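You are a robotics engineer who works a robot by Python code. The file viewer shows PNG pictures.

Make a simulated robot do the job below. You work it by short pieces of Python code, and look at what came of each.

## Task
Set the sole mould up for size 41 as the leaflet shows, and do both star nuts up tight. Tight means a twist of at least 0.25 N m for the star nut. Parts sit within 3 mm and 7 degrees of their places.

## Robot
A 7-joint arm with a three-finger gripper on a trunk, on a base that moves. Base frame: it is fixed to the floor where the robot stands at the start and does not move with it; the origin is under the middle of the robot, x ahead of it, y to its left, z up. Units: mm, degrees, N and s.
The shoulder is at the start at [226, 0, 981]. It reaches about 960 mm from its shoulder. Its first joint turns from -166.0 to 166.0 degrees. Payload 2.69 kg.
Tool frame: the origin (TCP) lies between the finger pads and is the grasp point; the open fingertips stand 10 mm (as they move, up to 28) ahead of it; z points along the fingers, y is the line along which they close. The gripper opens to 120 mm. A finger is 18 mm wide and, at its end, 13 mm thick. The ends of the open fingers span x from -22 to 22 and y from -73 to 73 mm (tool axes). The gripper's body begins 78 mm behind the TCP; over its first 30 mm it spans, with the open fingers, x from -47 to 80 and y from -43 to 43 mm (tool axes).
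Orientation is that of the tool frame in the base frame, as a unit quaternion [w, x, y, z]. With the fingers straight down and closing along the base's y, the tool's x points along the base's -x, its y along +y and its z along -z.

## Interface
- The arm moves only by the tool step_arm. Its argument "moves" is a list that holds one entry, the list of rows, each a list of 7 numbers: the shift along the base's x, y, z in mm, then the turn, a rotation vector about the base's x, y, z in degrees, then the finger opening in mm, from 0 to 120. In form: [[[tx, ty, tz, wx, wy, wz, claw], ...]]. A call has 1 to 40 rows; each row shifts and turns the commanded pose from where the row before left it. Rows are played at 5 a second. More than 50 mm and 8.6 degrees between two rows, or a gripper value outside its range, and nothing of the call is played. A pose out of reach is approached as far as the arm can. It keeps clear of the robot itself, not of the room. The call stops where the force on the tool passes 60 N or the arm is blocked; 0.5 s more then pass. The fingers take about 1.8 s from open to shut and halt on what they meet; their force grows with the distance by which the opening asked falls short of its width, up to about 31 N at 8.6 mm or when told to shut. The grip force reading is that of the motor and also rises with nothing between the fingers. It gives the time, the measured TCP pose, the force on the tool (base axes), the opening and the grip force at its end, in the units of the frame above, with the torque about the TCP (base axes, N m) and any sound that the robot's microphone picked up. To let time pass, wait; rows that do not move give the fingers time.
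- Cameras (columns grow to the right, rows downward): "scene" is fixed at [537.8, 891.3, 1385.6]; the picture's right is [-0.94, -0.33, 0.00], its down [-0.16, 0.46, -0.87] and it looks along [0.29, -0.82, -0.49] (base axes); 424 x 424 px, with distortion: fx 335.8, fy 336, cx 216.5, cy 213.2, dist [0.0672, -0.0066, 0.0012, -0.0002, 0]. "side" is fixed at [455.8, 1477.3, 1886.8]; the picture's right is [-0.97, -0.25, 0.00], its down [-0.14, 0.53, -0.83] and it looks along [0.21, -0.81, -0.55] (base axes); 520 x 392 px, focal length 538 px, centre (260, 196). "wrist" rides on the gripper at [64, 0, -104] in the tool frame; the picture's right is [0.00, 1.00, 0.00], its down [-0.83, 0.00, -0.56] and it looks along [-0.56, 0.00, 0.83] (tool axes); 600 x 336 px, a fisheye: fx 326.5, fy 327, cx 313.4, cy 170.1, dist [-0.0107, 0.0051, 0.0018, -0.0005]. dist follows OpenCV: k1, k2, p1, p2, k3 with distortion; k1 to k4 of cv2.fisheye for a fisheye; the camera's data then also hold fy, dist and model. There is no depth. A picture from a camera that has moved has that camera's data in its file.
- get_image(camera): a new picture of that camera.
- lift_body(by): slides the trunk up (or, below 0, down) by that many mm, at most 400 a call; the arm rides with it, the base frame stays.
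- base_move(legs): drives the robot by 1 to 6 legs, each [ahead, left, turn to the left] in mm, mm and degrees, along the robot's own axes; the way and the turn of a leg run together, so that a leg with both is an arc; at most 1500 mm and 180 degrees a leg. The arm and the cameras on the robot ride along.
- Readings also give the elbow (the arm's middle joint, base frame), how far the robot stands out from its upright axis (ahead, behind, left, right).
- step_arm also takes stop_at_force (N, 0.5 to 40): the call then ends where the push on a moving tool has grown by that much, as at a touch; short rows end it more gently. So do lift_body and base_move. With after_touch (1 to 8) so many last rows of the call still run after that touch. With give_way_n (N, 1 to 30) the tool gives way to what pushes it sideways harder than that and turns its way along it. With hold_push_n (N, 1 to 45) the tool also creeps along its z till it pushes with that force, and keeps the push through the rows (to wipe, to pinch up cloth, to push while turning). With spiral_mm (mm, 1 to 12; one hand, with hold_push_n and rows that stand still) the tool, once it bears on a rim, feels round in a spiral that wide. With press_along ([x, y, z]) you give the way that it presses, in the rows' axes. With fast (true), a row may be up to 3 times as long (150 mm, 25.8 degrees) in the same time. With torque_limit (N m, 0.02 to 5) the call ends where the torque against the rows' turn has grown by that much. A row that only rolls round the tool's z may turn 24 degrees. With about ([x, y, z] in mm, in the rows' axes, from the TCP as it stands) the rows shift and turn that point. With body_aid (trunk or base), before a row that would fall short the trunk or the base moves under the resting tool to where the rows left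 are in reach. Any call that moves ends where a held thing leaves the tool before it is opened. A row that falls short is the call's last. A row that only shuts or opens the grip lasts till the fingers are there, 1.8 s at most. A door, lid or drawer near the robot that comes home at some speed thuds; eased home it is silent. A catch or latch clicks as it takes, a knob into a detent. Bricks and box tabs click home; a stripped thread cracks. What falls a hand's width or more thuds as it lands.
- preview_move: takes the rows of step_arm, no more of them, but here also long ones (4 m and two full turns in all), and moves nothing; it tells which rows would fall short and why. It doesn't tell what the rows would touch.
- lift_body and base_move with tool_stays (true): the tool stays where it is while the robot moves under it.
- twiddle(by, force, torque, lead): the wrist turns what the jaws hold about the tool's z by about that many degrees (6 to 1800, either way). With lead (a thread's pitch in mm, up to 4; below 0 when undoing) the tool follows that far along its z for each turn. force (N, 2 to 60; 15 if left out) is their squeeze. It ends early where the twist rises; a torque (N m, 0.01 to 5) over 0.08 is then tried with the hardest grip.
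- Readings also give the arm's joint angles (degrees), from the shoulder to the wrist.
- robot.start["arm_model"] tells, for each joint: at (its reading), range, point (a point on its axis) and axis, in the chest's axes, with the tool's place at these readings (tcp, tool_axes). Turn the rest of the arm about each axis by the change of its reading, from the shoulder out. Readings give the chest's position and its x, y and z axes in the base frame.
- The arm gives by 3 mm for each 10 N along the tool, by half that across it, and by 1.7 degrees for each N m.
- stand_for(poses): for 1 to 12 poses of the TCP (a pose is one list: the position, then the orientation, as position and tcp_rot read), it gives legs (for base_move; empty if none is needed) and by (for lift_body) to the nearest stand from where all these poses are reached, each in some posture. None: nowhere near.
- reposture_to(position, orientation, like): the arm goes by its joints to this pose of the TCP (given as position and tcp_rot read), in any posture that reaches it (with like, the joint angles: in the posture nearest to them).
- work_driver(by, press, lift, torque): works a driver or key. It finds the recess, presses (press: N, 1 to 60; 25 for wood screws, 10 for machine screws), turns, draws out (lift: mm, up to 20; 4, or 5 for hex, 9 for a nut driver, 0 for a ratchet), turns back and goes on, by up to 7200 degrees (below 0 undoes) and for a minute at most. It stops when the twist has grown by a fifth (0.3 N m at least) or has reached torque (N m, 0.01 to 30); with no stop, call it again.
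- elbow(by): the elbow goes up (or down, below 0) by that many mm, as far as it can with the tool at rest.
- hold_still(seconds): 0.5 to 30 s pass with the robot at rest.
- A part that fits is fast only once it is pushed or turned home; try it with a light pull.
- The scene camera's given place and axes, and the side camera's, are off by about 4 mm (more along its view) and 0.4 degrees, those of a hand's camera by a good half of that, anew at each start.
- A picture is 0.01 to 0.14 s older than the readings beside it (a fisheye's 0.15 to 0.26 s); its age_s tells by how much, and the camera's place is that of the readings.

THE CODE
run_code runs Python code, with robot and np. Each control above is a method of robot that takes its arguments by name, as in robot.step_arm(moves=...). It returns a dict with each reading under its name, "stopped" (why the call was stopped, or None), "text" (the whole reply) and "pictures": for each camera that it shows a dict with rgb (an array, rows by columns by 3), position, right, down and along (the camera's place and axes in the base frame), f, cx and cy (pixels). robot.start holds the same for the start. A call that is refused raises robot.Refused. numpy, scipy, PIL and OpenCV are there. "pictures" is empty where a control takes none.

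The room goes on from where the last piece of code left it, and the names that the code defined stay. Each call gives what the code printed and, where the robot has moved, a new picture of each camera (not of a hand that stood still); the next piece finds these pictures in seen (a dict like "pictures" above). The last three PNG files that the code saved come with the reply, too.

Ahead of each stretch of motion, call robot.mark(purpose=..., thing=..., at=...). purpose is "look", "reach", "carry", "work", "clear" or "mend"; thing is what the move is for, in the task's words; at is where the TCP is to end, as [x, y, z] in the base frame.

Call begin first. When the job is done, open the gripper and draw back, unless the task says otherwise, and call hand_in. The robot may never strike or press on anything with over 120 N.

Request:
begin()

```text
The code runs in /workdir/runs/start0.
t: 0.0
position: [569.2, 75.8, 1116.8]
tcp_rot: [-0.001, 0.0, 1.0, 0.0]
contact_force: [-0.1, -1.0, -0.3]
wrist_torque: [-0.03, 0.03, 0.02]
finger_gap: 120.1
finger_force: 0.1
joint angles: [50.3, 119.7, -52.1, 101.3, -49.2, 115.2, -109.2]
elbow: [439.3, -215.7, 1177.9]
trunk travel left (down, up): [-558.0, 55.0]
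robot x, y, heading: [1.8, 2.6, -0.2]
stands out: [616.0, 306.0, 306.0, 306.0]
chest position: [125.4, 0.5, 981.5]
chest axes: [[1.0, 0.0, 0.0], [0.0, 1.0, 0.0], [0.0, 0.0, 1.0]]
at 0 s; pictures: scene, wrist, side
```

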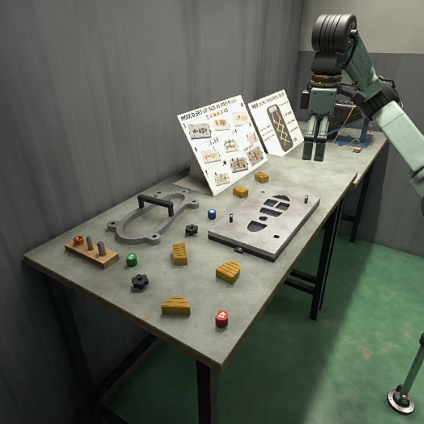

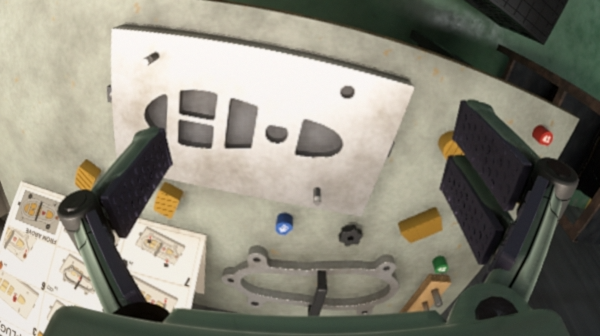

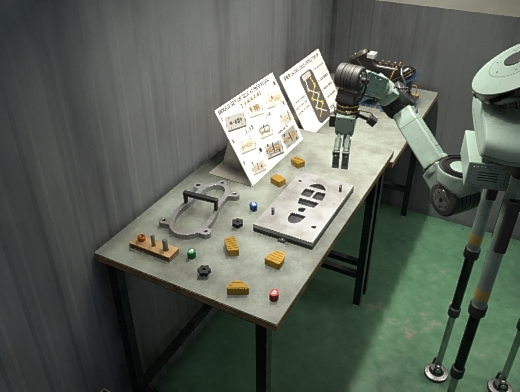

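```python
import cv2, json
from PIL import Image
print(robot.start.keys())
for k,v in robot.start['pictures'].items():
    print(k,{a:(b if a!='rgb' else b.shape) for a,b in v.items()})
print(robot.start['arm_model'])
def up(p,name,box=None,s=3):
    im=p['rgb'] if isinstance(p,dict) else p
    if box: im=im[box[1]:box[3],box[0]:box[2]]
    im=cv2.resize(np.asarray(im),None,fx=s,fy=s,interpolation=cv2.INTER_CUBIC)
    Image.fromarray(np.clip(im,0,255).astype(np.uint8)).save(name)
P=robot.start['pictures']
up(P['scene'],'a.png',(10,80,360,380),4)
up(P['wrist'],'b.png',None,3)
up(P['side'],'c.png',(90,40,400,340),4)
```

```text
dict_keys(['stopped', 'text', 't', 'position', 'tcp_rot', 'contact_force', 'wrist_torque', 'finger_gap', 'finger_force', 'joint angles', 'elbow', 'trunk travel left (down, up)', 'robot x, y, heading', 'stands out', 'chest position', 'chest axes', 'pictures', 'arm_model'])
scene {'position': array([ 537.8,  891.3, 1385.6]), 'right': array([-0.9428, -0.3334,  0.    ]), 'down': array([-0.1636,  0.4626, -0.8713]), 'along': array([ 0.2905, -0.8215, -0.4907]), 'f': 335.8, 'cx': 216.5, 'cy': 213.2, 'fy': 336.0, 'dist': array([ 0.0672, -0.0066,  0.0012, -0.0002,  0.    ]), 'model': 'radial', 'age_s': 0.047, 'rgb': (424, 424, 3)}
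wrist {'position': array([ 505.3,   75.7, 1221. ]), 'right': array([-4.5e-03,  1.0e+00,  6.0e-04]), 'down': array([0.832 , 0.0034, 0.5548]), 'along': array([ 0.5548,  0.003 , -0.832 ]), 'f': 326.5, 'cx': 313.4, 'cy': 170.1, 'fy': 327.0, 'dist': array([-0.0107,  0.0051,  0.0018, -0.0005]), 'model': 'fisheye', 'age_s': 0.226, 'rgb': (336, 600, 3)}
side {'position': array([ 455.8, 1477.3, 1886.8]), 'right': array([-0.968 , -0.2509,  0.    ]), 'down': array([-0.1381,  0.5328, -0.8349]), 'along': array([ 0.2095, -0.8082, -0.5504]), 'f': 538.5, 'cx': 260.0, 'cy': 196.0, 'age_s': 0.034, 'rgb': (392, 520, 3)}
{'at': [50.34, 119.74, -52.11, 101.28, -49.25, 115.16, -109.16], 'range': [[-164.0, 164.0], [-66.0, 124.0], [-147.0, 147.0], [2.0, 147.0], [-164.0, 164.0], [-115.0, 115.0], [-172.0, 172.0]], 'point': [[100.0, 0.0, 100.0], [100.0, 0.0, 0.0], [159.9, -72.2, 53.6], [314.1, -214.6, 197.4], [370.3, -134.2, 267.3], [442.9, 75.1, 371.6], [442.9, 75.1, 301.6]], 'axis': [[0.0, 0.0, -1.0], [-0.7698, -0.6382, 0.0], [0.5542, -0.6685, 0.496], [-0.7227, -0.0907, 0.6852], [0.2967, 0.8547, 0.426], [-0.9447, 0.328, -0.0003], [0.0005, 0.0007, -1.0]], 'slides': [False, False, False, False, False, False, False], 'tcp': [443.0, 75.2, 136.2], 'tool_axes': [[-1.0, -0.0002, -0.0005], [-0.0002, 1.0, 0.0007], [0.0005, 0.0007, -1.0]]}
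at 0 s; pictures: a.png, b.png, c.png
```

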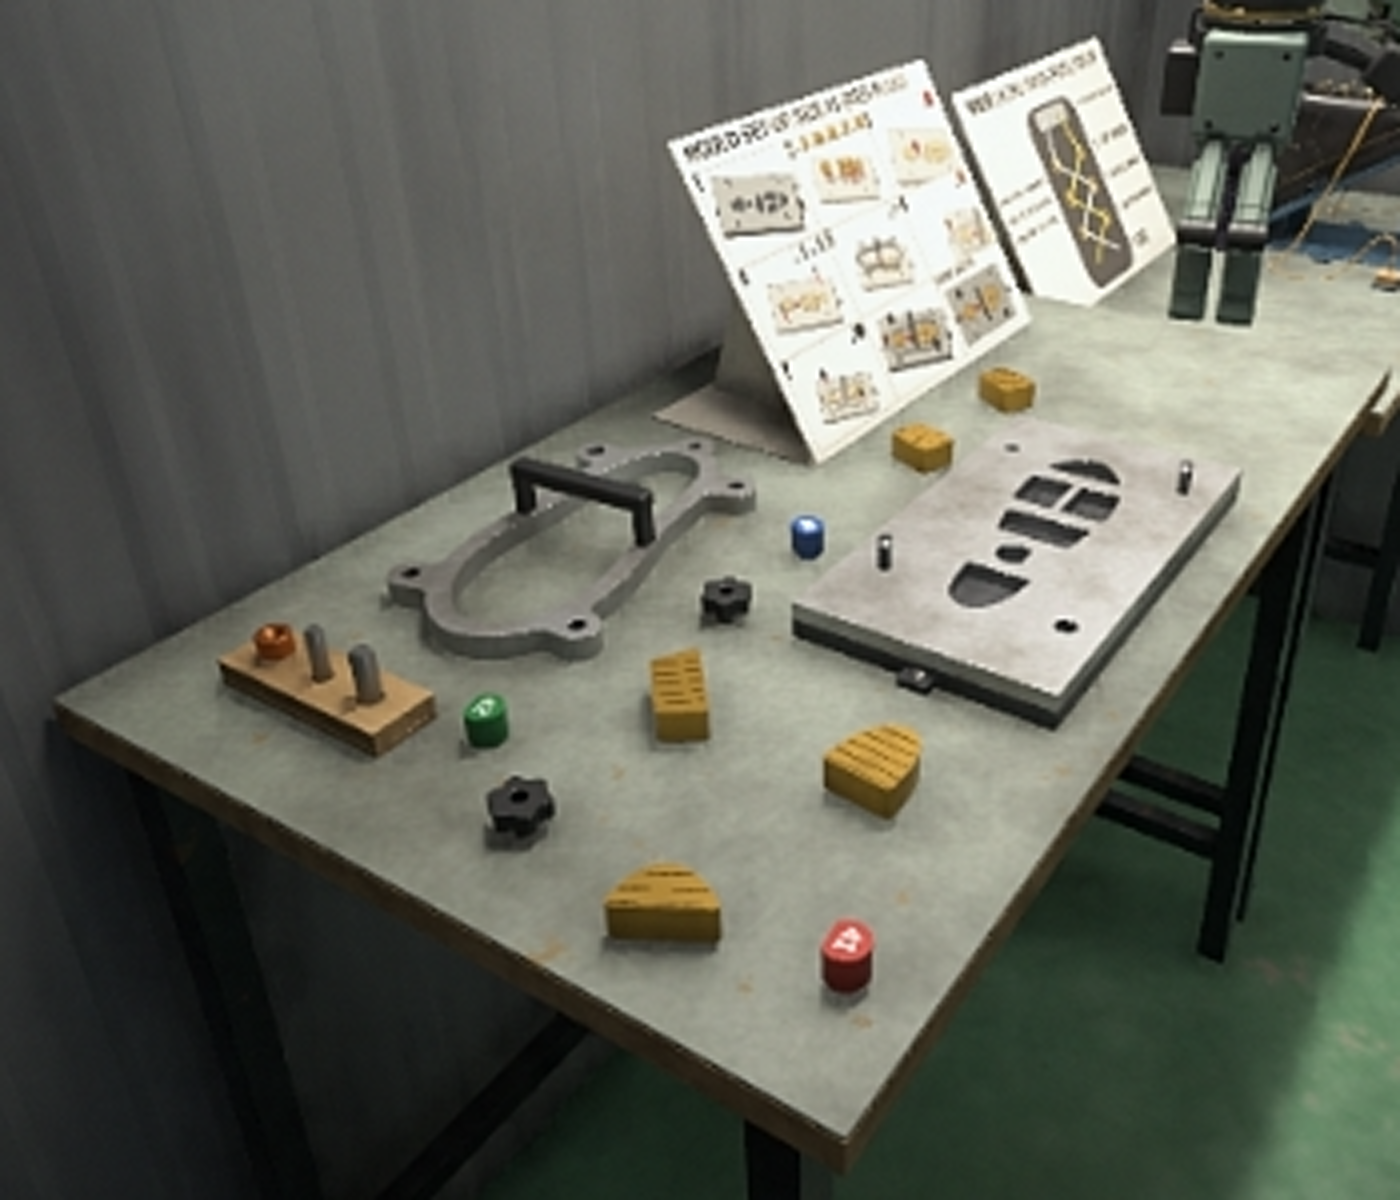

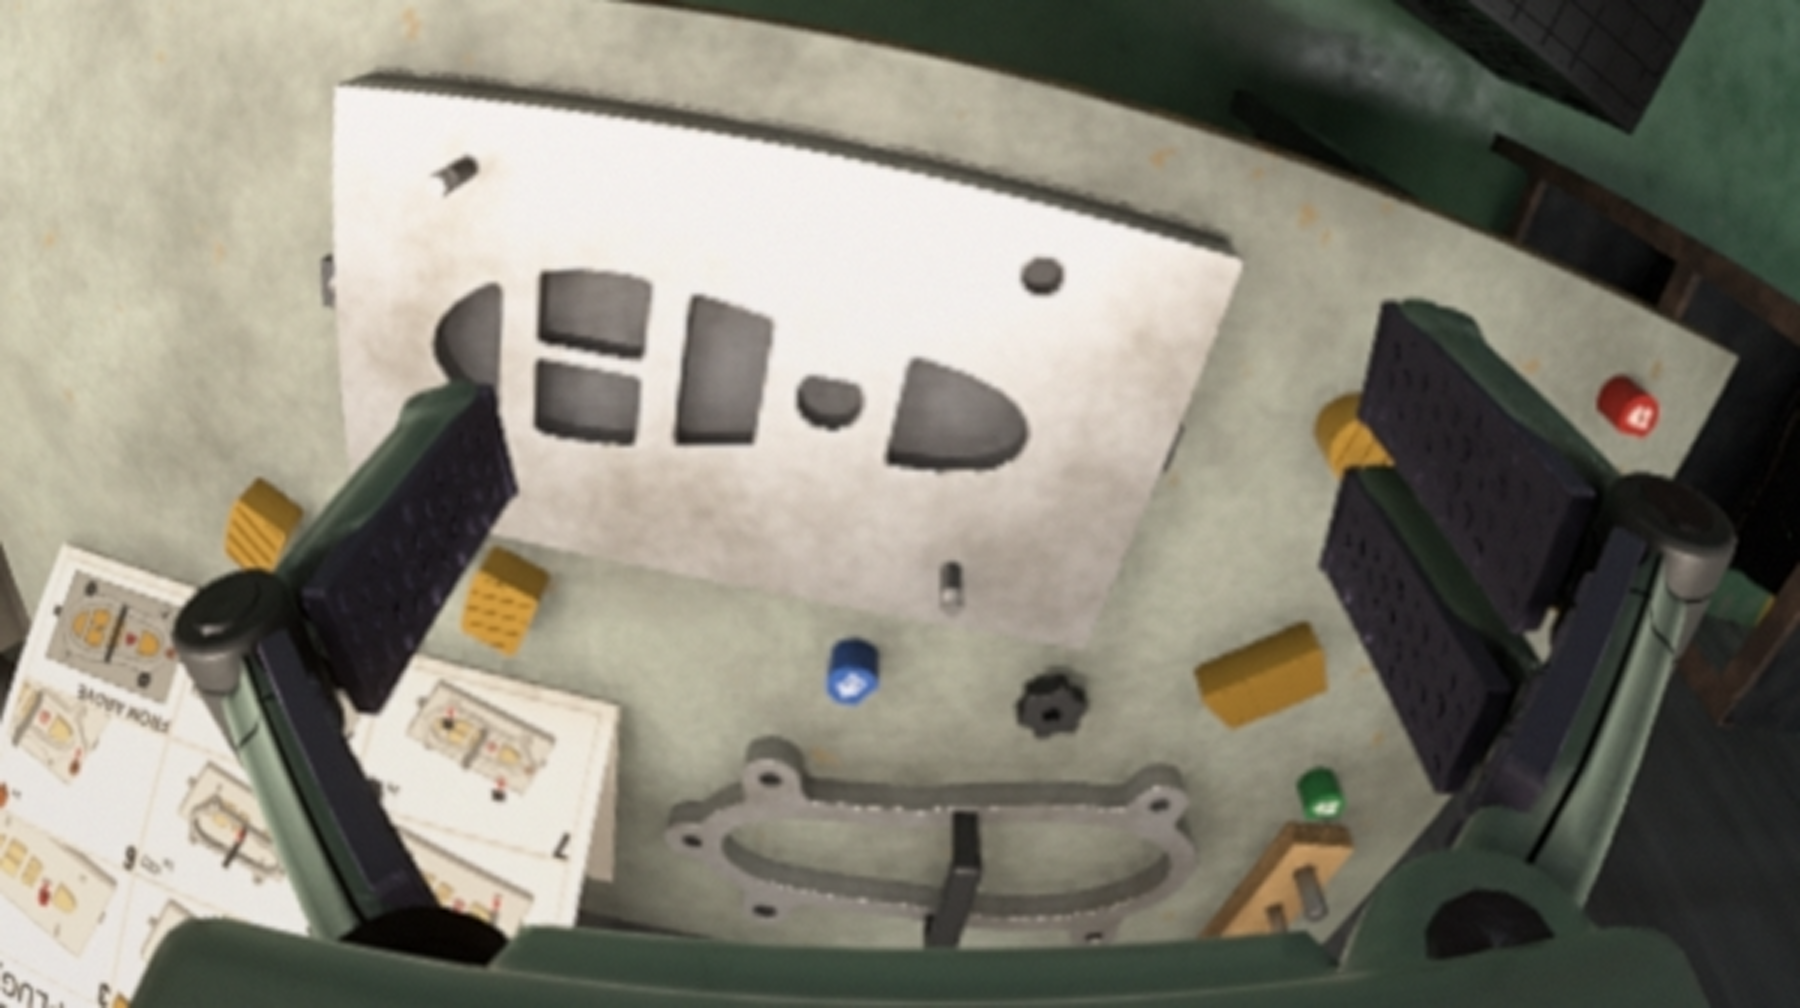

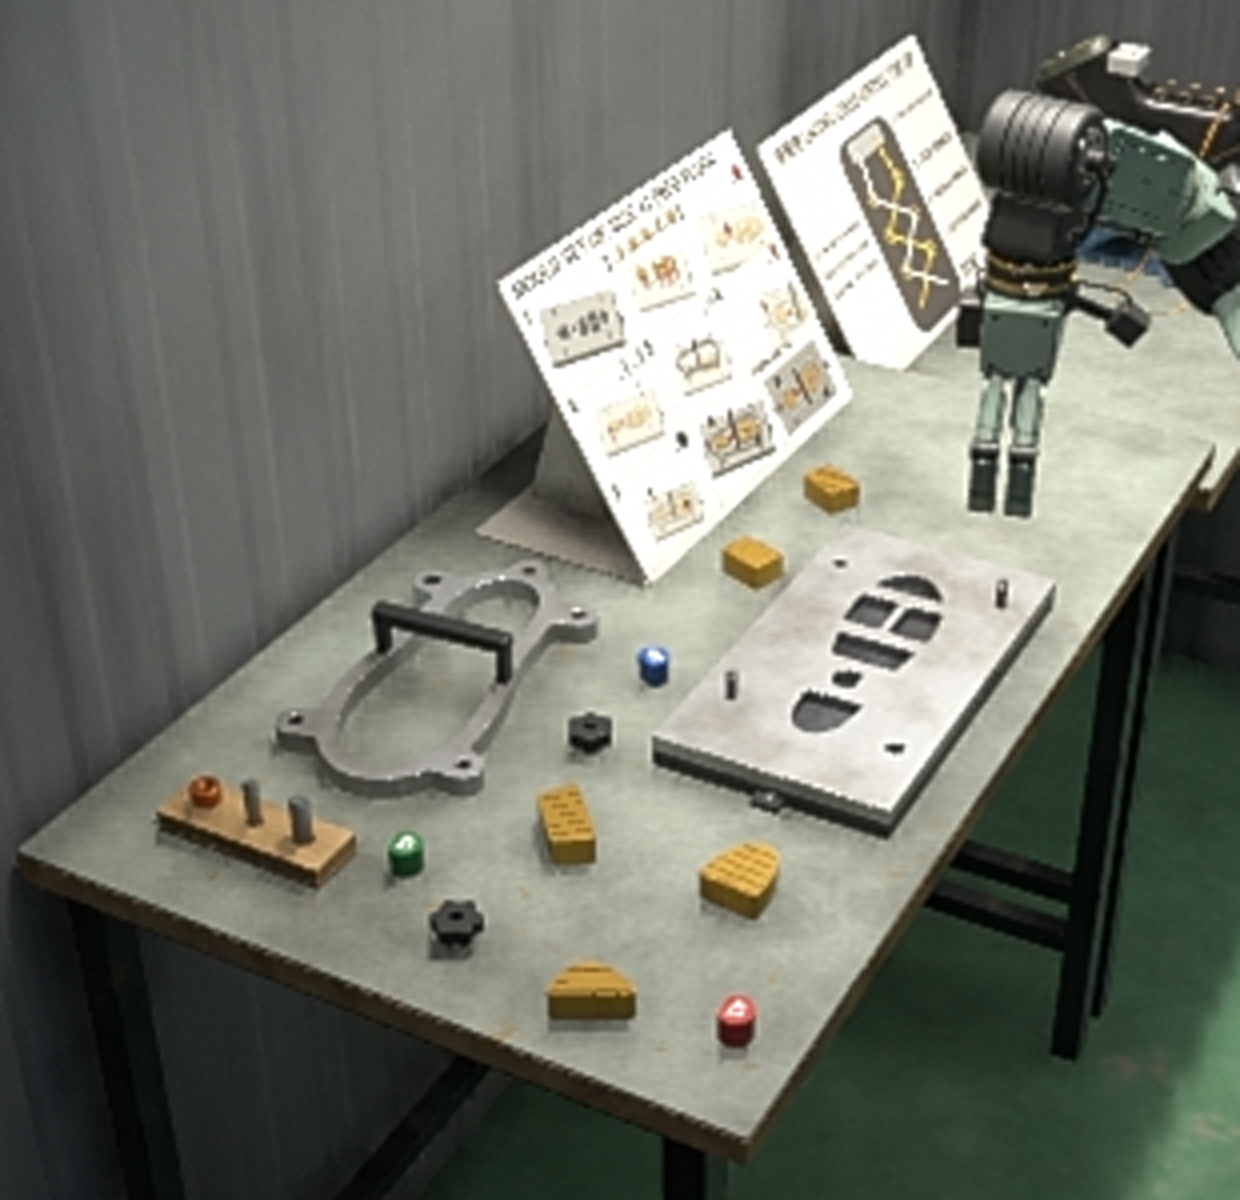

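```python
from scipy.spatial.transform import Rotation as Rot
from scipy.optimize import least_squares
def Kof(p): return np.array([[p['f'],0,p['cx']],[0,p.get('fy',p['f']),p['cy']],[0,0,1.]])
def Rof(p):
    R=np.array([p['right'],p['down'],p['along']],float).T
    u,s,vt=np.linalg.svd(R); return u@vt
def ray(p,uv):
    uv=np.array(uv,float).reshape(-1,1,2); m=p.get('model')
    if m=='fisheye': n=cv2.fisheye.undistortPoints(uv,Kof(p),np.array(p['dist'],float).reshape(4,1))
    elif m=='radial': n=cv2.undistortPoints(uv,Kof(p),np.array(p['dist'],float))
    else: n=cv2.undistortPoints(uv,Kof(p),None)
    n=n.reshape(-1,2); d=np.c_[n,np.ones(len(n))]@Rof(p).T
    return d/np.linalg.norm(d,axis=1,keepdims=True)
def proj(p,X):
    X=np.array(X,float).reshape(-1,3); c=(X-np.array(p['position']))@Rof(p); m=p.get('model')
    if m=='fisheye':
        r=np.hypot(c[:,0],c[:,1]); th=np.arctan2(r,c[:,2]); k=p['dist']
        td=th*(1+k[0]*th**2+k[1]*th**4+k[2]*th**6+k[3]*th**8); s=td/np.maximum(r,1e-9)
        x,y=c[:,0]*s,c[:,1]*s
    else:
        x,y=c[:,0]/c[:,2],c[:,1]/c[:,2]
        if m=='radial':
            k1,k2,p1,p2,k3=p['dist']; r2=x*x+y*y; q=1+k1*r2+k2*r2**2+k3*r2**3
            x,y=x*q+2*p1*x*y+p2*(r2+2*x*x), y*q+p1*(r2+2*y*y)+2*p2*x*y
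    return np.c_[p['f']*x+p['cx'],p.get('fy',p['f'])*y+p['cy']]
def onz(p,uv,z):
    d=ray(p,uv); o=np.array(p['position']); return o+d*((z-o[2])/d[:,2])[:,None]
def tri(obs):
    A=np.zeros((3,3));b=np.zeros(3)
    for p,uv in obs:
        d=ray(p,uv)[0]; M=np.eye(3)-np.outer(d,d); A+=M; b+=M@np.array(p['position'])
    X=np.linalg.solve(A,b)
    return X.round(1),[ (proj(p,X)[0]-uv).round(1) for p,uv in obs]
def A(u,v): return (P['scene'],np.array([10+(u+.5)/4-.5,80+(v+.5)/4-.5]))
def B(u,v): return (P['wrist'],np.array([(u+.5)/3-.5,(v+.5)/3-.5]))
def C(u,v): return (P['side'],np.array([90+(u+.5)/4-.5,40+(v+.5)/4-.5]))
np.set_printoptions(suppress=True,precision=2,linewidth=160)
for n,o in dict(pl1=[A(1058,697),B(1242,263),C(889,808)],pl2=[A(793,603),B(1085,650),C(654,739)],pl3=[A(1241,468),B(336,88),C(1054,578)],
  tab=[A(846,1138),B(1738,356),C(748,1136)],red=[A(848,940),B(1640,415),C(736,1007)],blue=[A(808,523),B(851,686),C(654,655)],
  leafBL=[A(815,462),B(620,707),C(648,583)],leafBR=[A(1030,320),B(65,545),C(852,398)],leafTL=[A(668,141),C(499,281)],leafTR=[A(921,59),C(730,129)],
  hole=[A(1066,626),B(1042,275),C(895,747)],nut1=[A(727,591),B(1050,714),C(590,725)],ringh=[A(577,625),B(1158,803),C(463,765)],ringh2=[A(736,486),B(770,778),C(578,614)]).items():
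    print(n,tri(o))
```

```text
pl1 (array([626.7, 191.4, 874.7]), [array([1.6, 1.6]), array([-0.4,  3.8]), array([ 0. , -0.7])])
pl2 (array([823.5, 146.5, 872.9]), [array([1.2, 2.5]), array([-0.3,  3.4]), array([-0. , -1.1])])
pl3 (array([ 542.3, -151.8,  887.5]), [array([1.9, 1.5]), array([0.8, 4.2]), array([-0.3, -1.2])])
tab (array([660.8, 509.8, 840.9]), [array([1.6, 2.9]), array([-0.7,  2.7]), array([ 0.4, -1. ])])
red (array([689.3, 422.4, 867.1]), [array([1.5, 2.6]), array([-0.7,  3.8]), array([ 0.6, -0.7])])
blue (array([853.9,  31. , 870.5]), [array([1.3, 2.5]), array([-0.7,  5.1]), array([ 0.2, -0.6])])
leafBL (array([ 896.7, -105.6,  851.4]), [array([1.4, 2.6]), array([-0.9,  5.6]), array([ 0.1, -0.4])])
leafBR (array([ 786.3, -496.9,  858.9]), [array([1.7, 2.3]), array([-0.3,  4.6]), array([-0.3, -0.9])])
leafTL (array([1027.7, -110.3, 1127.2]), [array([ 0.3, -0.2]), array([-0.3,  0.2])])
leafTR (array([ 921.4, -490.7, 1133.2]), [array([ 1.1, -0.2]), array([-1.1,  0.3])])
hole (array([635.4, 113.9, 876.3]), [array([1.8, 2.1]), array([-0.3,  4.9]), array([ 0., -1.])])
nut1 (array([879.4, 133.7, 864.3]), [array([1.2, 2.3]), array([-0.7,  4.5]), array([ 0.3, -0.3])])
ringh (array([962.6, 205.8, 860.8]), [array([1.3, 2.6]), array([-0.7,  4.3]), array([ 0.2, -0.2])])
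ringh2 (array([937. , -21.3, 863.4]), [array([1.3, 2.4]), array([-0.9,  5. ]), array([ 0.1, -0.1])])
at 0 s; pictures: none, as the robot has not moved
```

```python
def rect(p,o,ex,ey,w,h,s=1.,interp=cv2.INTER_CUBIC):
    U,V=np.meshgrid(np.arange(int(w*s))/s,np.arange(int(h*s))/s)
    X=np.array(o,float)+U[...,None]*np.array(ex,float)+V[...,None]*np.array(ey,float)
    uv=proj(p,X.reshape(-1,3)).reshape(U.shape+(2,)).astype(np.float32)
    return cv2.remap(np.asarray(p['rgb']),uv[...,0],uv[...,1],interp)
def save(im,n): Image.fromarray(np.clip(im,0,255).astype(np.uint8)).save(n)
def avg(cam,n=6):
    ps=[robot.get_image(camera=cam)['pictures'][cam] for i in range(n)]
    p=dict(ps[-1]); st=np.array([q['rgb'] for q in ps],float); p['rgb']=st.mean(0).round().astype(np.uint8); p['sd']=st.std(0).mean(); return p
S0=avg('scene'); D0=avg('side'); W0=avg('wrist'); print(S0['sd'],D0['sd'],W0['sd'],W0['position'],W0['along'])
TL=np.array([1027.7,-110.3,1127.2]);TR=np.array([921.4,-490.7,1133.2]);BL=np.array([896.7,-90,848])
ex=(TR-TL)/np.linalg.norm(TR-TL); ey=BL-TL; ey-=ex*(ey@ex); ey/=np.linalg.norm(ey)
print(ex,ey,np.cross(ex,ey))
save(rect(S0,TL-20*ex-20*ey,ex,ey,450,350,3),'a.png')
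for n,o in dict(toe=[A(663,890),C(591,982)],heel=[A(875,757),C(742,868)],mid=[A(678,680),C(565,812)],s1=[A(922,436),C(752,550)],s2=[A(1007,378),C(831,478)],
  nut2=[A(520,795),C(457,915)],pinB=[A(361,651),C(299,802)],pinS=[A(314,629),C(250,785)],bush=[A(273,633),C(205,785)],handle=[A(582,480),C(442,621)],green=[A(486,708),C(406,843)],
  stud1=[A(884,540),C(731,675)],stud2=[A(1186,465),C(1002,583)]).items():
    print(n,tri(o))
```

```text
0.6638669027049255 0.6658221939131129 3.841450989178849 [ 505.3   75.7 1221. ] [ 0.55  0.   -0.83]
[-0.27 -0.96  0.02] [-0.41  0.1  -0.9 ] [ 0.87 -0.25 -0.43]
toe (array([793.8, 424.8, 870.6]), [array([0.3, 2. ]), array([-0.3, -1.5])])
heel (array([705.8, 341.9, 921.4]), [array([-0.4,  1.2]), array([ 0.3, -0.9])])
mid (array([855.8, 275.7, 891.3]), [array([-0.5,  1.2]), array([ 0.3, -1. ])])
s1 (array([797.6, -79.9, 914.3]), [array([ 0.4, -0.1]), array([-0.3,  0.1])])
s2 (array([ 756.4, -215.7,  917.4]), [array([ 0.7, -0.1]), array([-0.7,  0.1])])
nut2 (array([904.5, 384.1, 872. ]), [array([-0.2,  1.6]), array([ 0. , -1.3])])
pinB (array([1042.4,  333.6,  908.3]), [array([-0.4,  1.3]), array([ 0.2, -1.1])])
pinS (array([1086.8,  321.4,  906.9]), [array([-0.5,  1.4]), array([ 0.3, -1.3])])
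bush (array([1131.7,  309.4,  887.8]), [array([-0.3,  1. ]), array([ 0.2, -0.9])])
handle (array([1012.9,  103.5,  923.7]), [array([-0.3,  0.4]), array([ 0.2, -0.3])])
green (array([966. , 321.5, 875.1]), [array([-0.3,  1.2]), array([ 0.2, -1. ])])
stud1 (array([757.6, 160.5, 951.7]), [array([-0.2,  0.1]), array([ 0.2, -0.1])])
stud2 (array([582. , -50. , 935.2]), [array([1.5, 0.5]), array([-1.4, -0.4])])
at 0 s; pictures: a.png
```

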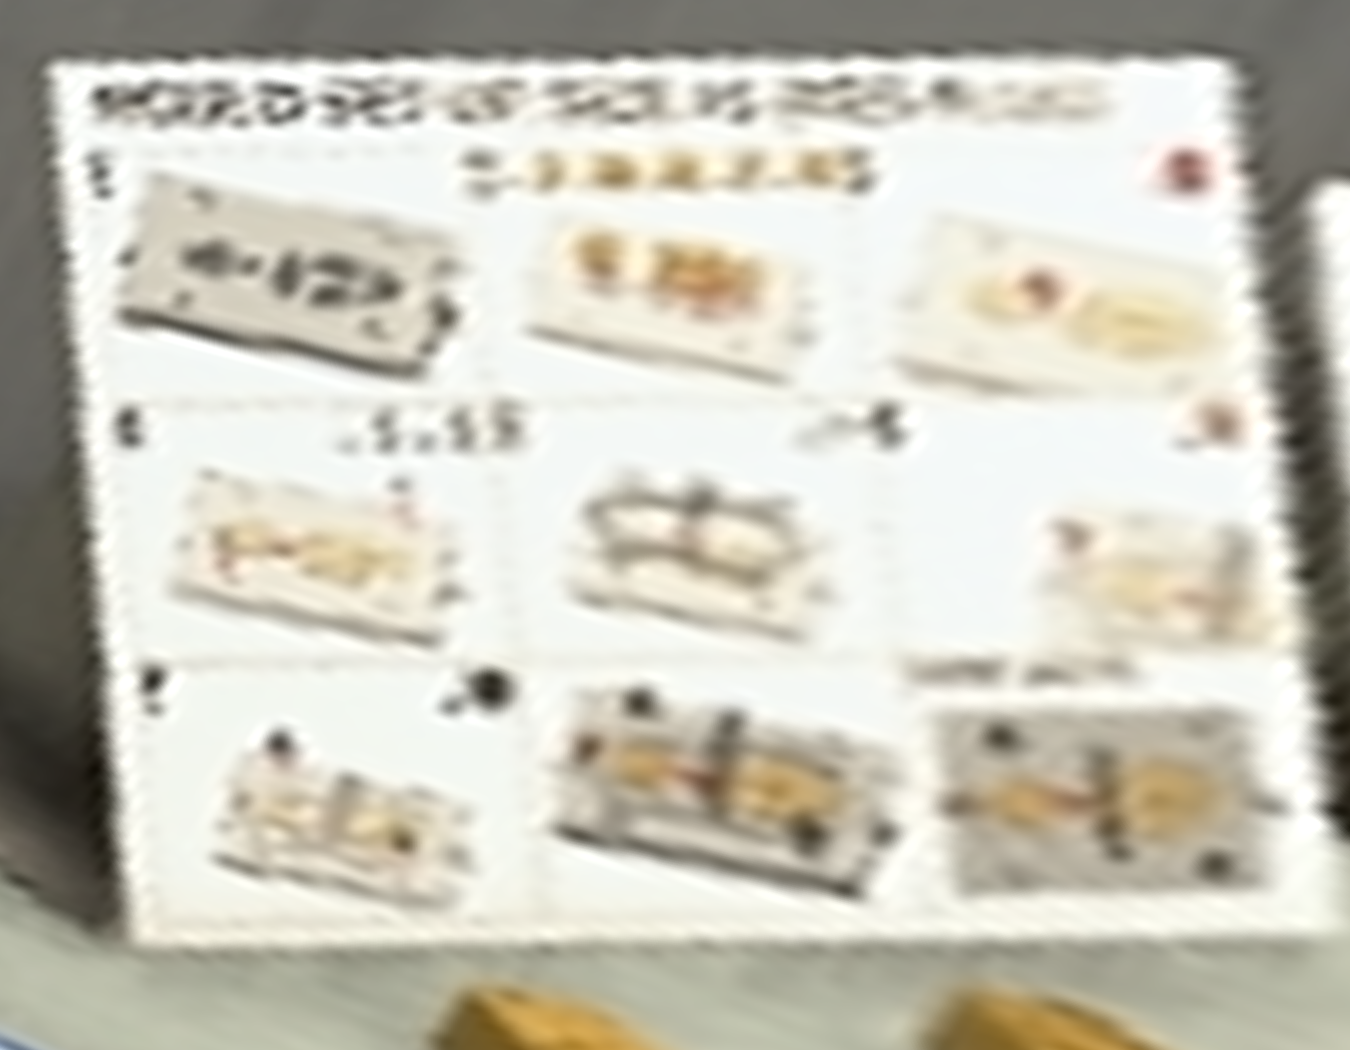

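```python
def top(p,z,x0,x1,y0,y1,s=1.,grid=50,lab=True):
    # picture: up=+x, left=+y
    im=rect(p,[x1,y1,z],[0,-1,0],[-1,0,0],y1-y0,x1-x0,s).copy()
    if grid:
        ov=im.copy()
        for x in np.arange(np.ceil(x0/grid)*grid,x1,grid):
            v=int(round((x1-x)*s)); cv2.line(ov,(0,v),(im.shape[1],v),(0,255,255),1)
        for y in np.arange(np.ceil(y0/grid)*grid,y1,grid):
            u=int(round((y1-y)*s)); cv2.line(ov,(u,0),(u,im.shape[0]),(0,255,255),1)
        im=cv2.addWeighted(im,.75,ov,.25,0)
        for x in np.arange(np.ceil(x0/grid)*grid,x1,grid):
            v=int(round((x1-x)*s)); cv2.putText(im,'%d'%x,(2,v-2),0,.45,(255,0,255),1)
        for y in np.arange(np.ceil(y0/grid)*grid,y1,grid):
            u=int(round((y1-y)*s)); cv2.putText(im,'%d'%y,(u+2,12),0,.45,(255,0,255),1)
    return im
save(top(S0,868,450,1250,-550,600,1.3),'a.png')
def Rd(yaw,tilt=0): return Rot.from_euler('z',yaw,degrees=True)*Rot.from_euler('y',180-tilt,degrees=True)
def quat(R): q=R.as_quat(); return [float(q[3]),float(q[0]),float(q[1]),float(q[2])]
def fromq(q): return Rot.from_quat([q[1],q[2],q[3],q[0]])
poses=[[1132,309,890]+quat(Rd(0)),[1132,309,960]+quat(Rd(0)),[690,422,865]+quat(Rd(0)),[590,-100,900]+quat(Rd(0)),[780,-280,865]+quat(Rd(0)),[590,-100,980]+quat(Rd(0))]
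print(robot.stand_for(poses=poses)['text'])
```

```text
legs: [[300.0, 150.0, 0.0]]
by: 0.0
at 0 s; pictures: scene, wrist, side, a.png
```

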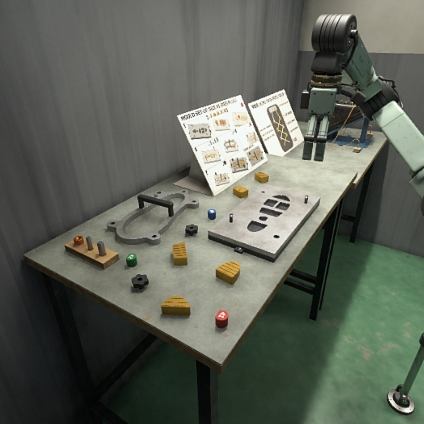

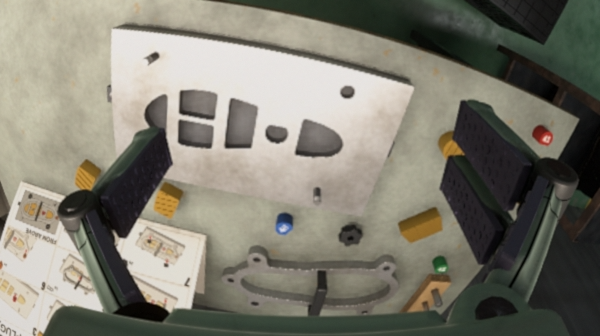

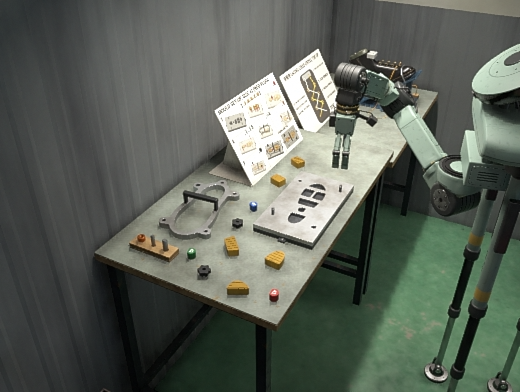

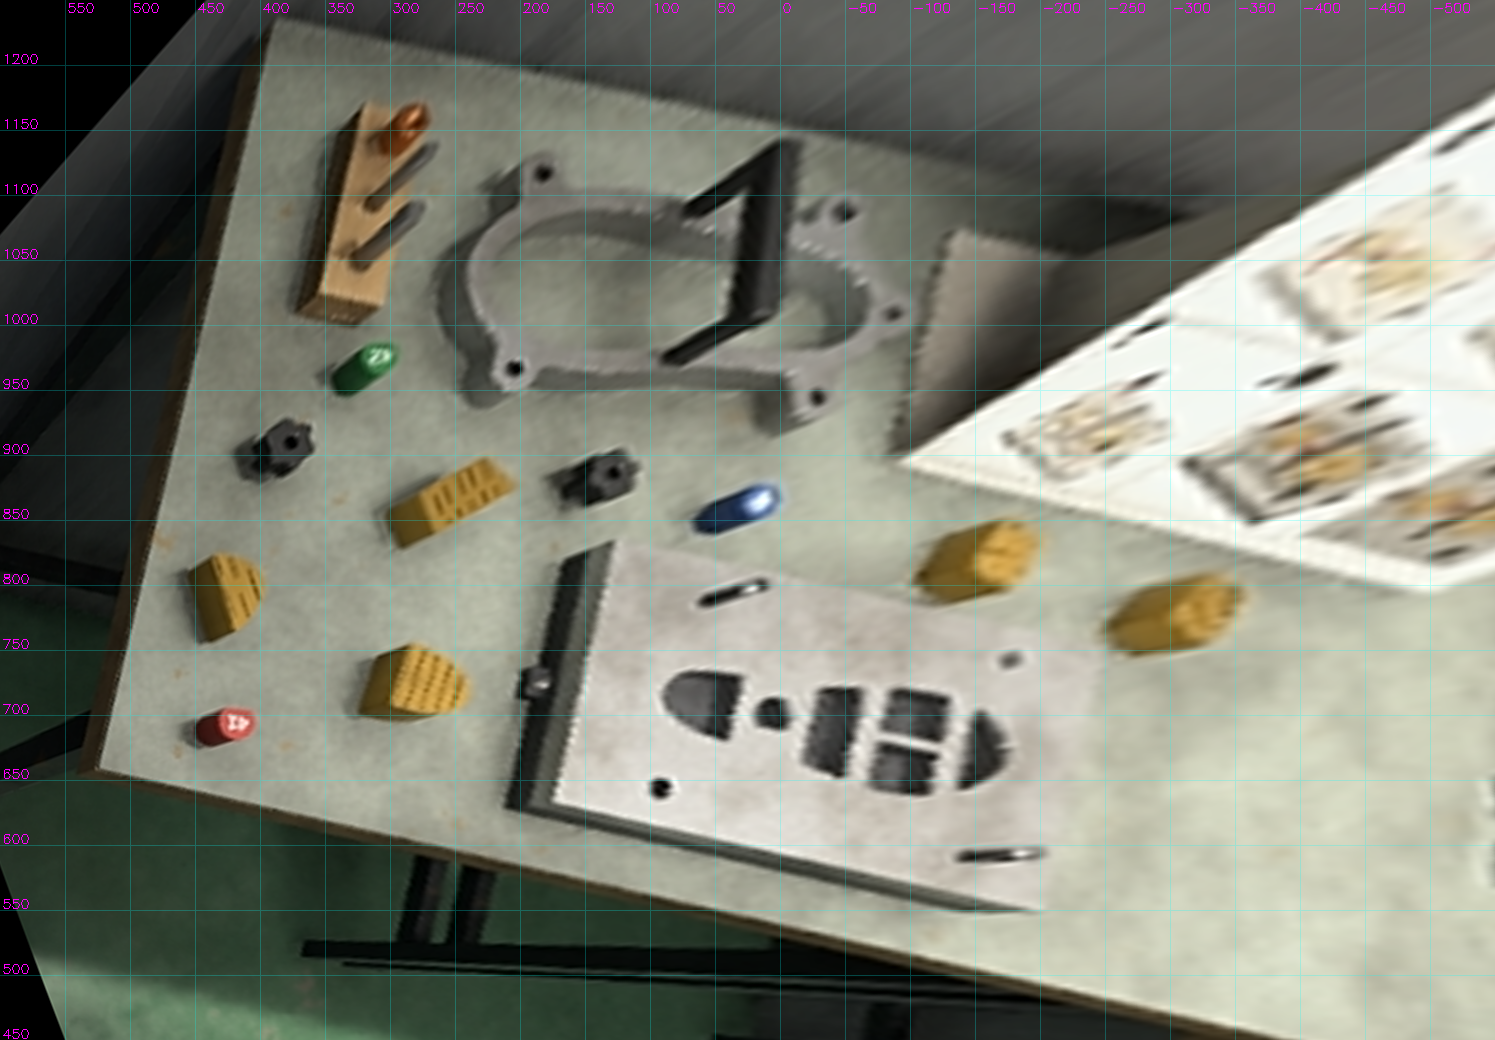

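```python
p0=np.array(robot.start['position']); R0=fromq(robot.start['tcp_rot'])
def prev_seq(seq,p=p0,R=R0):
    rows=[]
    for q,Rq in seq:
        q=np.array(q,float); rows.append(list(q-p)+list((Rq*R.inv()).as_rotvec(degrees=True))+[60]); p,R=q,Rq
    return robot.preview_move(moves=[[list(map(float,r)) for r in rows]])['text']
off=np.array([220,260,55])
for nm,q,yaw in [('bush',(1132,309,880),0),('bush up',(1132,309,950),0),('hole',(635,114,900),-13),('hole up',(635,114,990),-13),('heel',(720,280,865),0),('red',(690,422,865),0),('s2',(775,-275,865),-30),('stud',(585,-105,910),0),('ring',(700,-30,940),-190),('ring',(700,-30,940),80)]:
    mid=np.array([750,100,980])-off
    print(nm,prev_seq([(mid,Rd(yaw/2)),(np.array(q)-off,Rd(yaw))]))
```

```text
bush every row is in reach
bush up every row is in reach
hole would fall short: row 2 (row 2: joint 4 at its end (1 is at the shoulder); short by 16.0 mm and 1.0 degrees; the last pose is in reach with the trunk moved by -50.0 mm; with body_aid the robot looks for a place from which the rows are in reach)
hole up every row is in reach
heel every row is in reach
red every row is in reach
s2 every row is in reach
stud would fall short: row 2 (row 2: the arm would meet the robot's body; short by 65.0 mm and 0.0 degrees; another posture of the arm reaches the last pose; with body_aid the robot looks for a place from which the rows are in reach)
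ring every row is in reach
ring would fall short: row 1, 2 (row 1: joint 6, 7 at its end (1 is at the shoulder); short by 12.0 mm and 2.0 degrees; another posture of the arm reaches the last pose; with body_aid the robot looks for a place from which the rows are in reach)
at 0 s; pictures: scene, wrist, side
```

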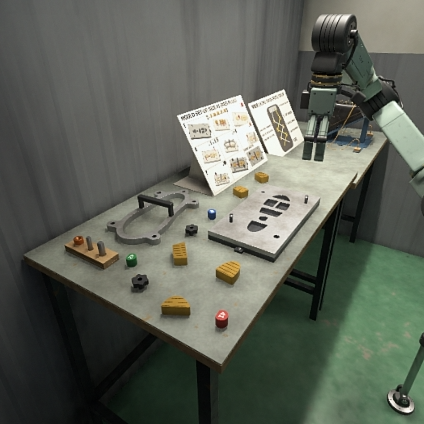

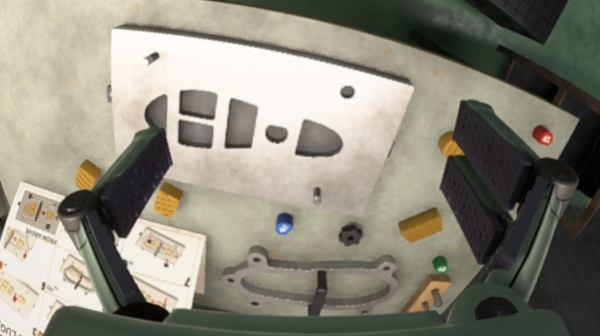

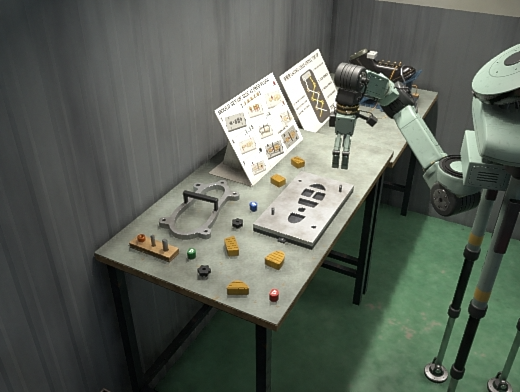

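```python
LOG=[]
def keep(r,name=None):
    global cur
    cur=r
    if 'wrist' in r.get('pictures',{}): pass
    return r
def snap(name,n=4):
    ps=[robot.get_image(camera='wrist') for i in range(n)]
    p=dict(ps[-1]['pictures']['wrist']); p['rgb']=np.array([q['pictures']['wrist']['rgb'] for q in ps[1:]],float).mean(0).round().astype(np.uint8)
    p['tcp']=np.array(ps[-1].get('position',cur['position'])); p['R']=fromq(ps[-1].get('tcp_rot',cur['tcp_rot'])); V[name]=p; return p
V={}; cur=robot.start
snap('start'); print(robot.get_image(camera='wrist')['text'])
robot.mark(purpose='reach',thing='tread inserts',at=[679,146,1117])
r=keep(robot.base_move(legs=[[110,70,0]])); print(r['text'])
snap('b1'); up(V['b1'],'a.png')
```

```text
taken
t: 1.5
position: [676.6, 147.0, 1116.4]
tcp_rot: [0.001, -0.002, 1.0, 0.0]
contact_force: [-0.1, -1.3, 0.0]
wrist_torque: [0.02, 0.04, 0.0]
finger_gap: 120.1
finger_force: 0.1
joint angles: [50.3, 119.7, -52.1, 101.3, -49.2, 115.2, -109.2]
elbow: [551.3, -144.0, 1177.5]
trunk travel left (down, up): [-558.0, 55.0]
robot x, y, heading: [110.1, 67.9, 0.2]
stands out: [616.0, 306.0, 306.0, 306.0]
chest position: [234.8, 69.3, 981.2]
chest axes: [[1.0, 0.0041, -0.0002], [-0.0041, 1.0, 0.0], [0.0002, 0.0, 1.0]]
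at 2 s; pictures: scene, wrist, side, a.png
```

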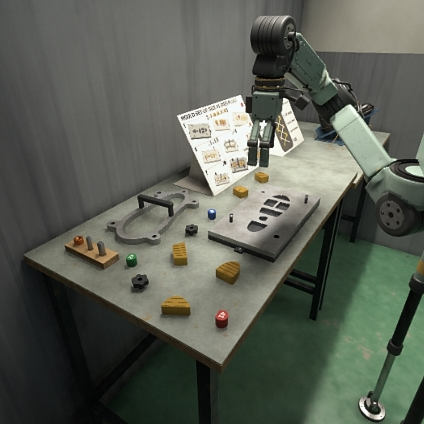

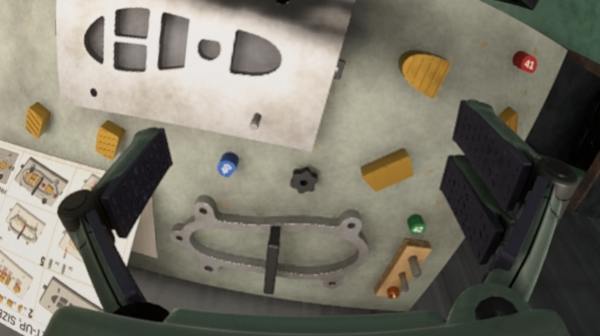

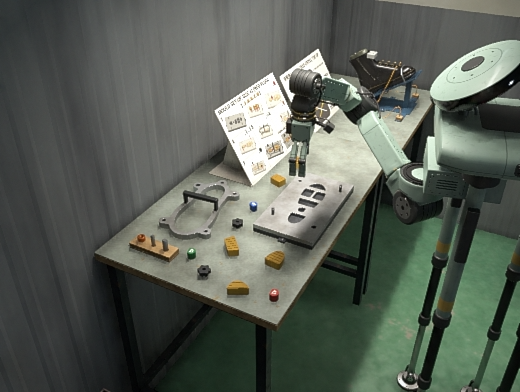

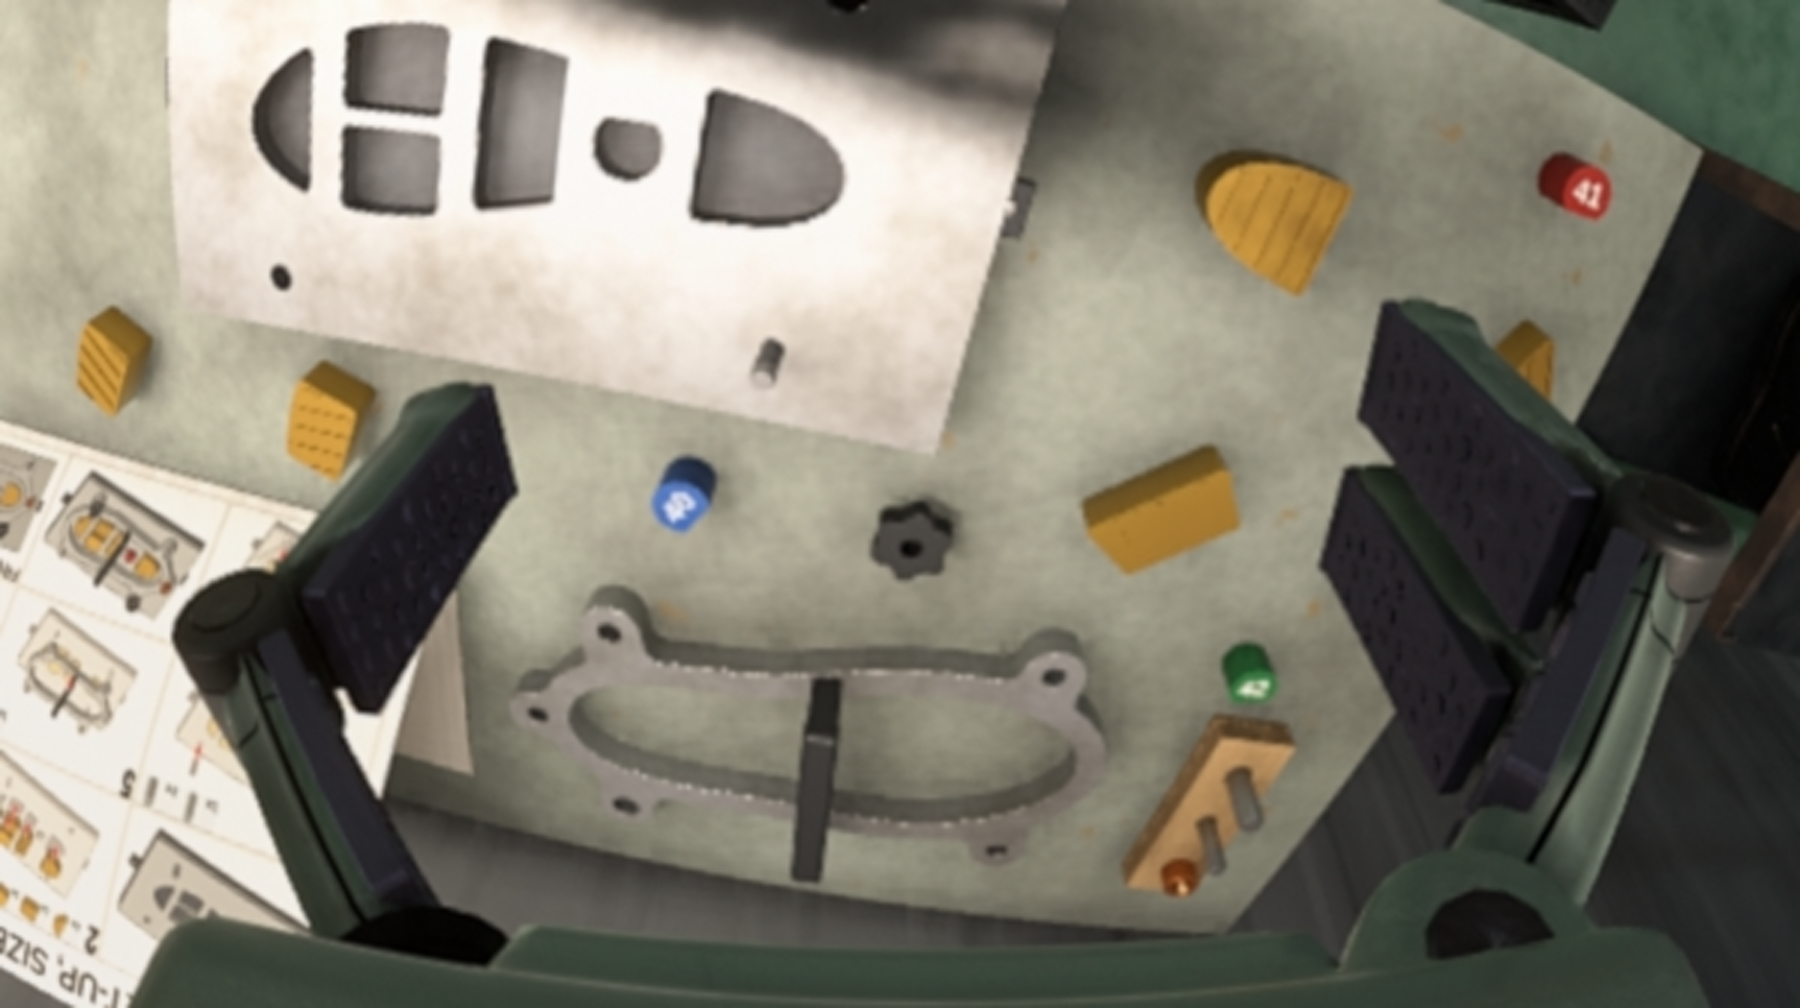

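```python
from scipy.spatial.transform import Slerp
def pose(): return np.array(cur['position'],float),fromq(cur['tcp_rot'])
GRIP=120.
def plan(wps,step=45.,ang=8.,blend=25.,start=None,ease=True):
    # wps: list of (pos,R,grip); returns rows along a corner-rounded path
    p,R=start or pose(); g=GRIP
    Ps=[p];Rs=[R];Gs=[g]
    for w in wps:
        Ps.append(np.array(w[0],float)); Rs.append(w[1] if len(w)>1 and w[1] is not None else Rs[-1]); Gs.append(w[2] if len(w)>2 and w[2] is not None else Gs[-1])
    Ps=np.array(Ps); n=len(Ps)-1
    T=np.r_[0,np.cumsum([max(np.linalg.norm(Ps[i+1]-Ps[i])/step,np.degrees((Rs[i+1]*Rs[i].inv()).magnitude())/ang,1e-3) for i in range(n)])]
    sl=Slerp(T,Rot.concatenate(Rs))
    def lin(t): return np.array([np.interp(t,T,Ps[:,k]) for k in range(3)])
    def pos(t):
        for i in range(1,n):
            La=np.linalg.norm(Ps[i]-Ps[i-1]);Lb=np.linalg.norm(Ps[i+1]-Ps[i])
            if La<1e-3 or Lb<1e-3: continue
            ta=T[i]-(T[i]-T[i-1])*min(.45,blend/La); tb=T[i]+(T[i+1]-T[i])*min(.45,blend/Lb)
            if ta<t<tb:
                u=(t-ta)/(T[i]-ta)*.5 if t<T[i] else .5+(t-T[i])/(tb-T[i])*.5
                return (1-u)**2*lin(ta)+2*u*(1-u)*Ps[i]+u*u*lin(tb)
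        return lin(t)
    N=max(1,int(np.ceil(T[-1]+(1. if ease and T[-1]>1 else 0)-1e-6)))
    w=np.ones(N)
    if ease and N>2: w[0]=w[-1]=.5
    ts=np.minimum(np.cumsum(w)/w.sum()*T[-1],T[-1]); rows=[]
    for t in ts:
        q=pos(t);Rq=sl(t)
        rows.append([float(v) for v in list(q-p)+list((Rq*R.inv()).as_rotvec(degrees=True))+[np.interp(t,T,Gs)]]); p,R=q,Rq
    return rows
def yawof(R): x=R.apply([-1,0,0]); return np.degrees(np.arctan2(x[1],x[0]))
def show(r):
    R=fromq(r['tcp_rot']); z=R.apply([0,0,1])
    print('t',r['t'],'pos',r['position'],'yaw %.2f'%yawof(R),'lean',np.degrees(z[:2]).round(2),'F',r['contact_force'],'M',r['wrist_torque'],'gap',r['finger_gap'],r['finger_force'],'| q',r['joint angles'],'| stop:',r['stopped'])
    std=('t:','position','tcp_rot','contact_force','wrist_torque','finger_','joint angles','elbow','trunk travel','robot x','stands out','chest')
    for l in r['text'].split('\n'):
        if not l.startswith(std): print('   >>',l)
def run(rows,**kw):
    global GRIP
    r=keep(robot.step_arm(moves=[rows],**kw)); GRIP=rows[-1][6]; show(r); return r
def go(wps,step=45.,ang=8.,blend=25.,check=True,**kw):
    rows=plan(wps,step,ang,blend)
    if check:
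        t=robot.preview_move(moves=[rows])['text']
        if 'every row' not in t: print('NOT MOVED',t); return None
    return run(rows,**kw)
CAMT=np.array([64,0,-104.])
Rl=Rd(-14,27); al=Rl.apply([-.5548,0,.832]); cam=np.array([915,-318,990])-330*al; tl=cam-Rl.apply(CAMT); print(cam,tl)
robot.mark(purpose='look',thing='leaflet',at=list(map(float,tl)))
r=go([(tl,Rl,120)])
if r: snap('leaf'); up(V['leaf']['rgb'][::-1,::-1].copy(),'a.png')
```

```text
[ 635.77 -248.38 1151.52] [ 736.91 -273.6  1087.91]
t 4.1 pos [739.4, -274.3, 1089.6] yaw -13.87 lean [25.1  -5.96] F [-0.1, -0.3, -0.3] M [-0.02, -0.01, 0.0] gap 120.1 0.0 | q [94.0, 104.7, -53.9, 93.7, -80.6, 98.6, -159.1] | stop: None
   >> joints allow a turn about the tool's z of: [130.0, -10.0]
at 4 s; pictures: scene, wrist, side, a.png
```

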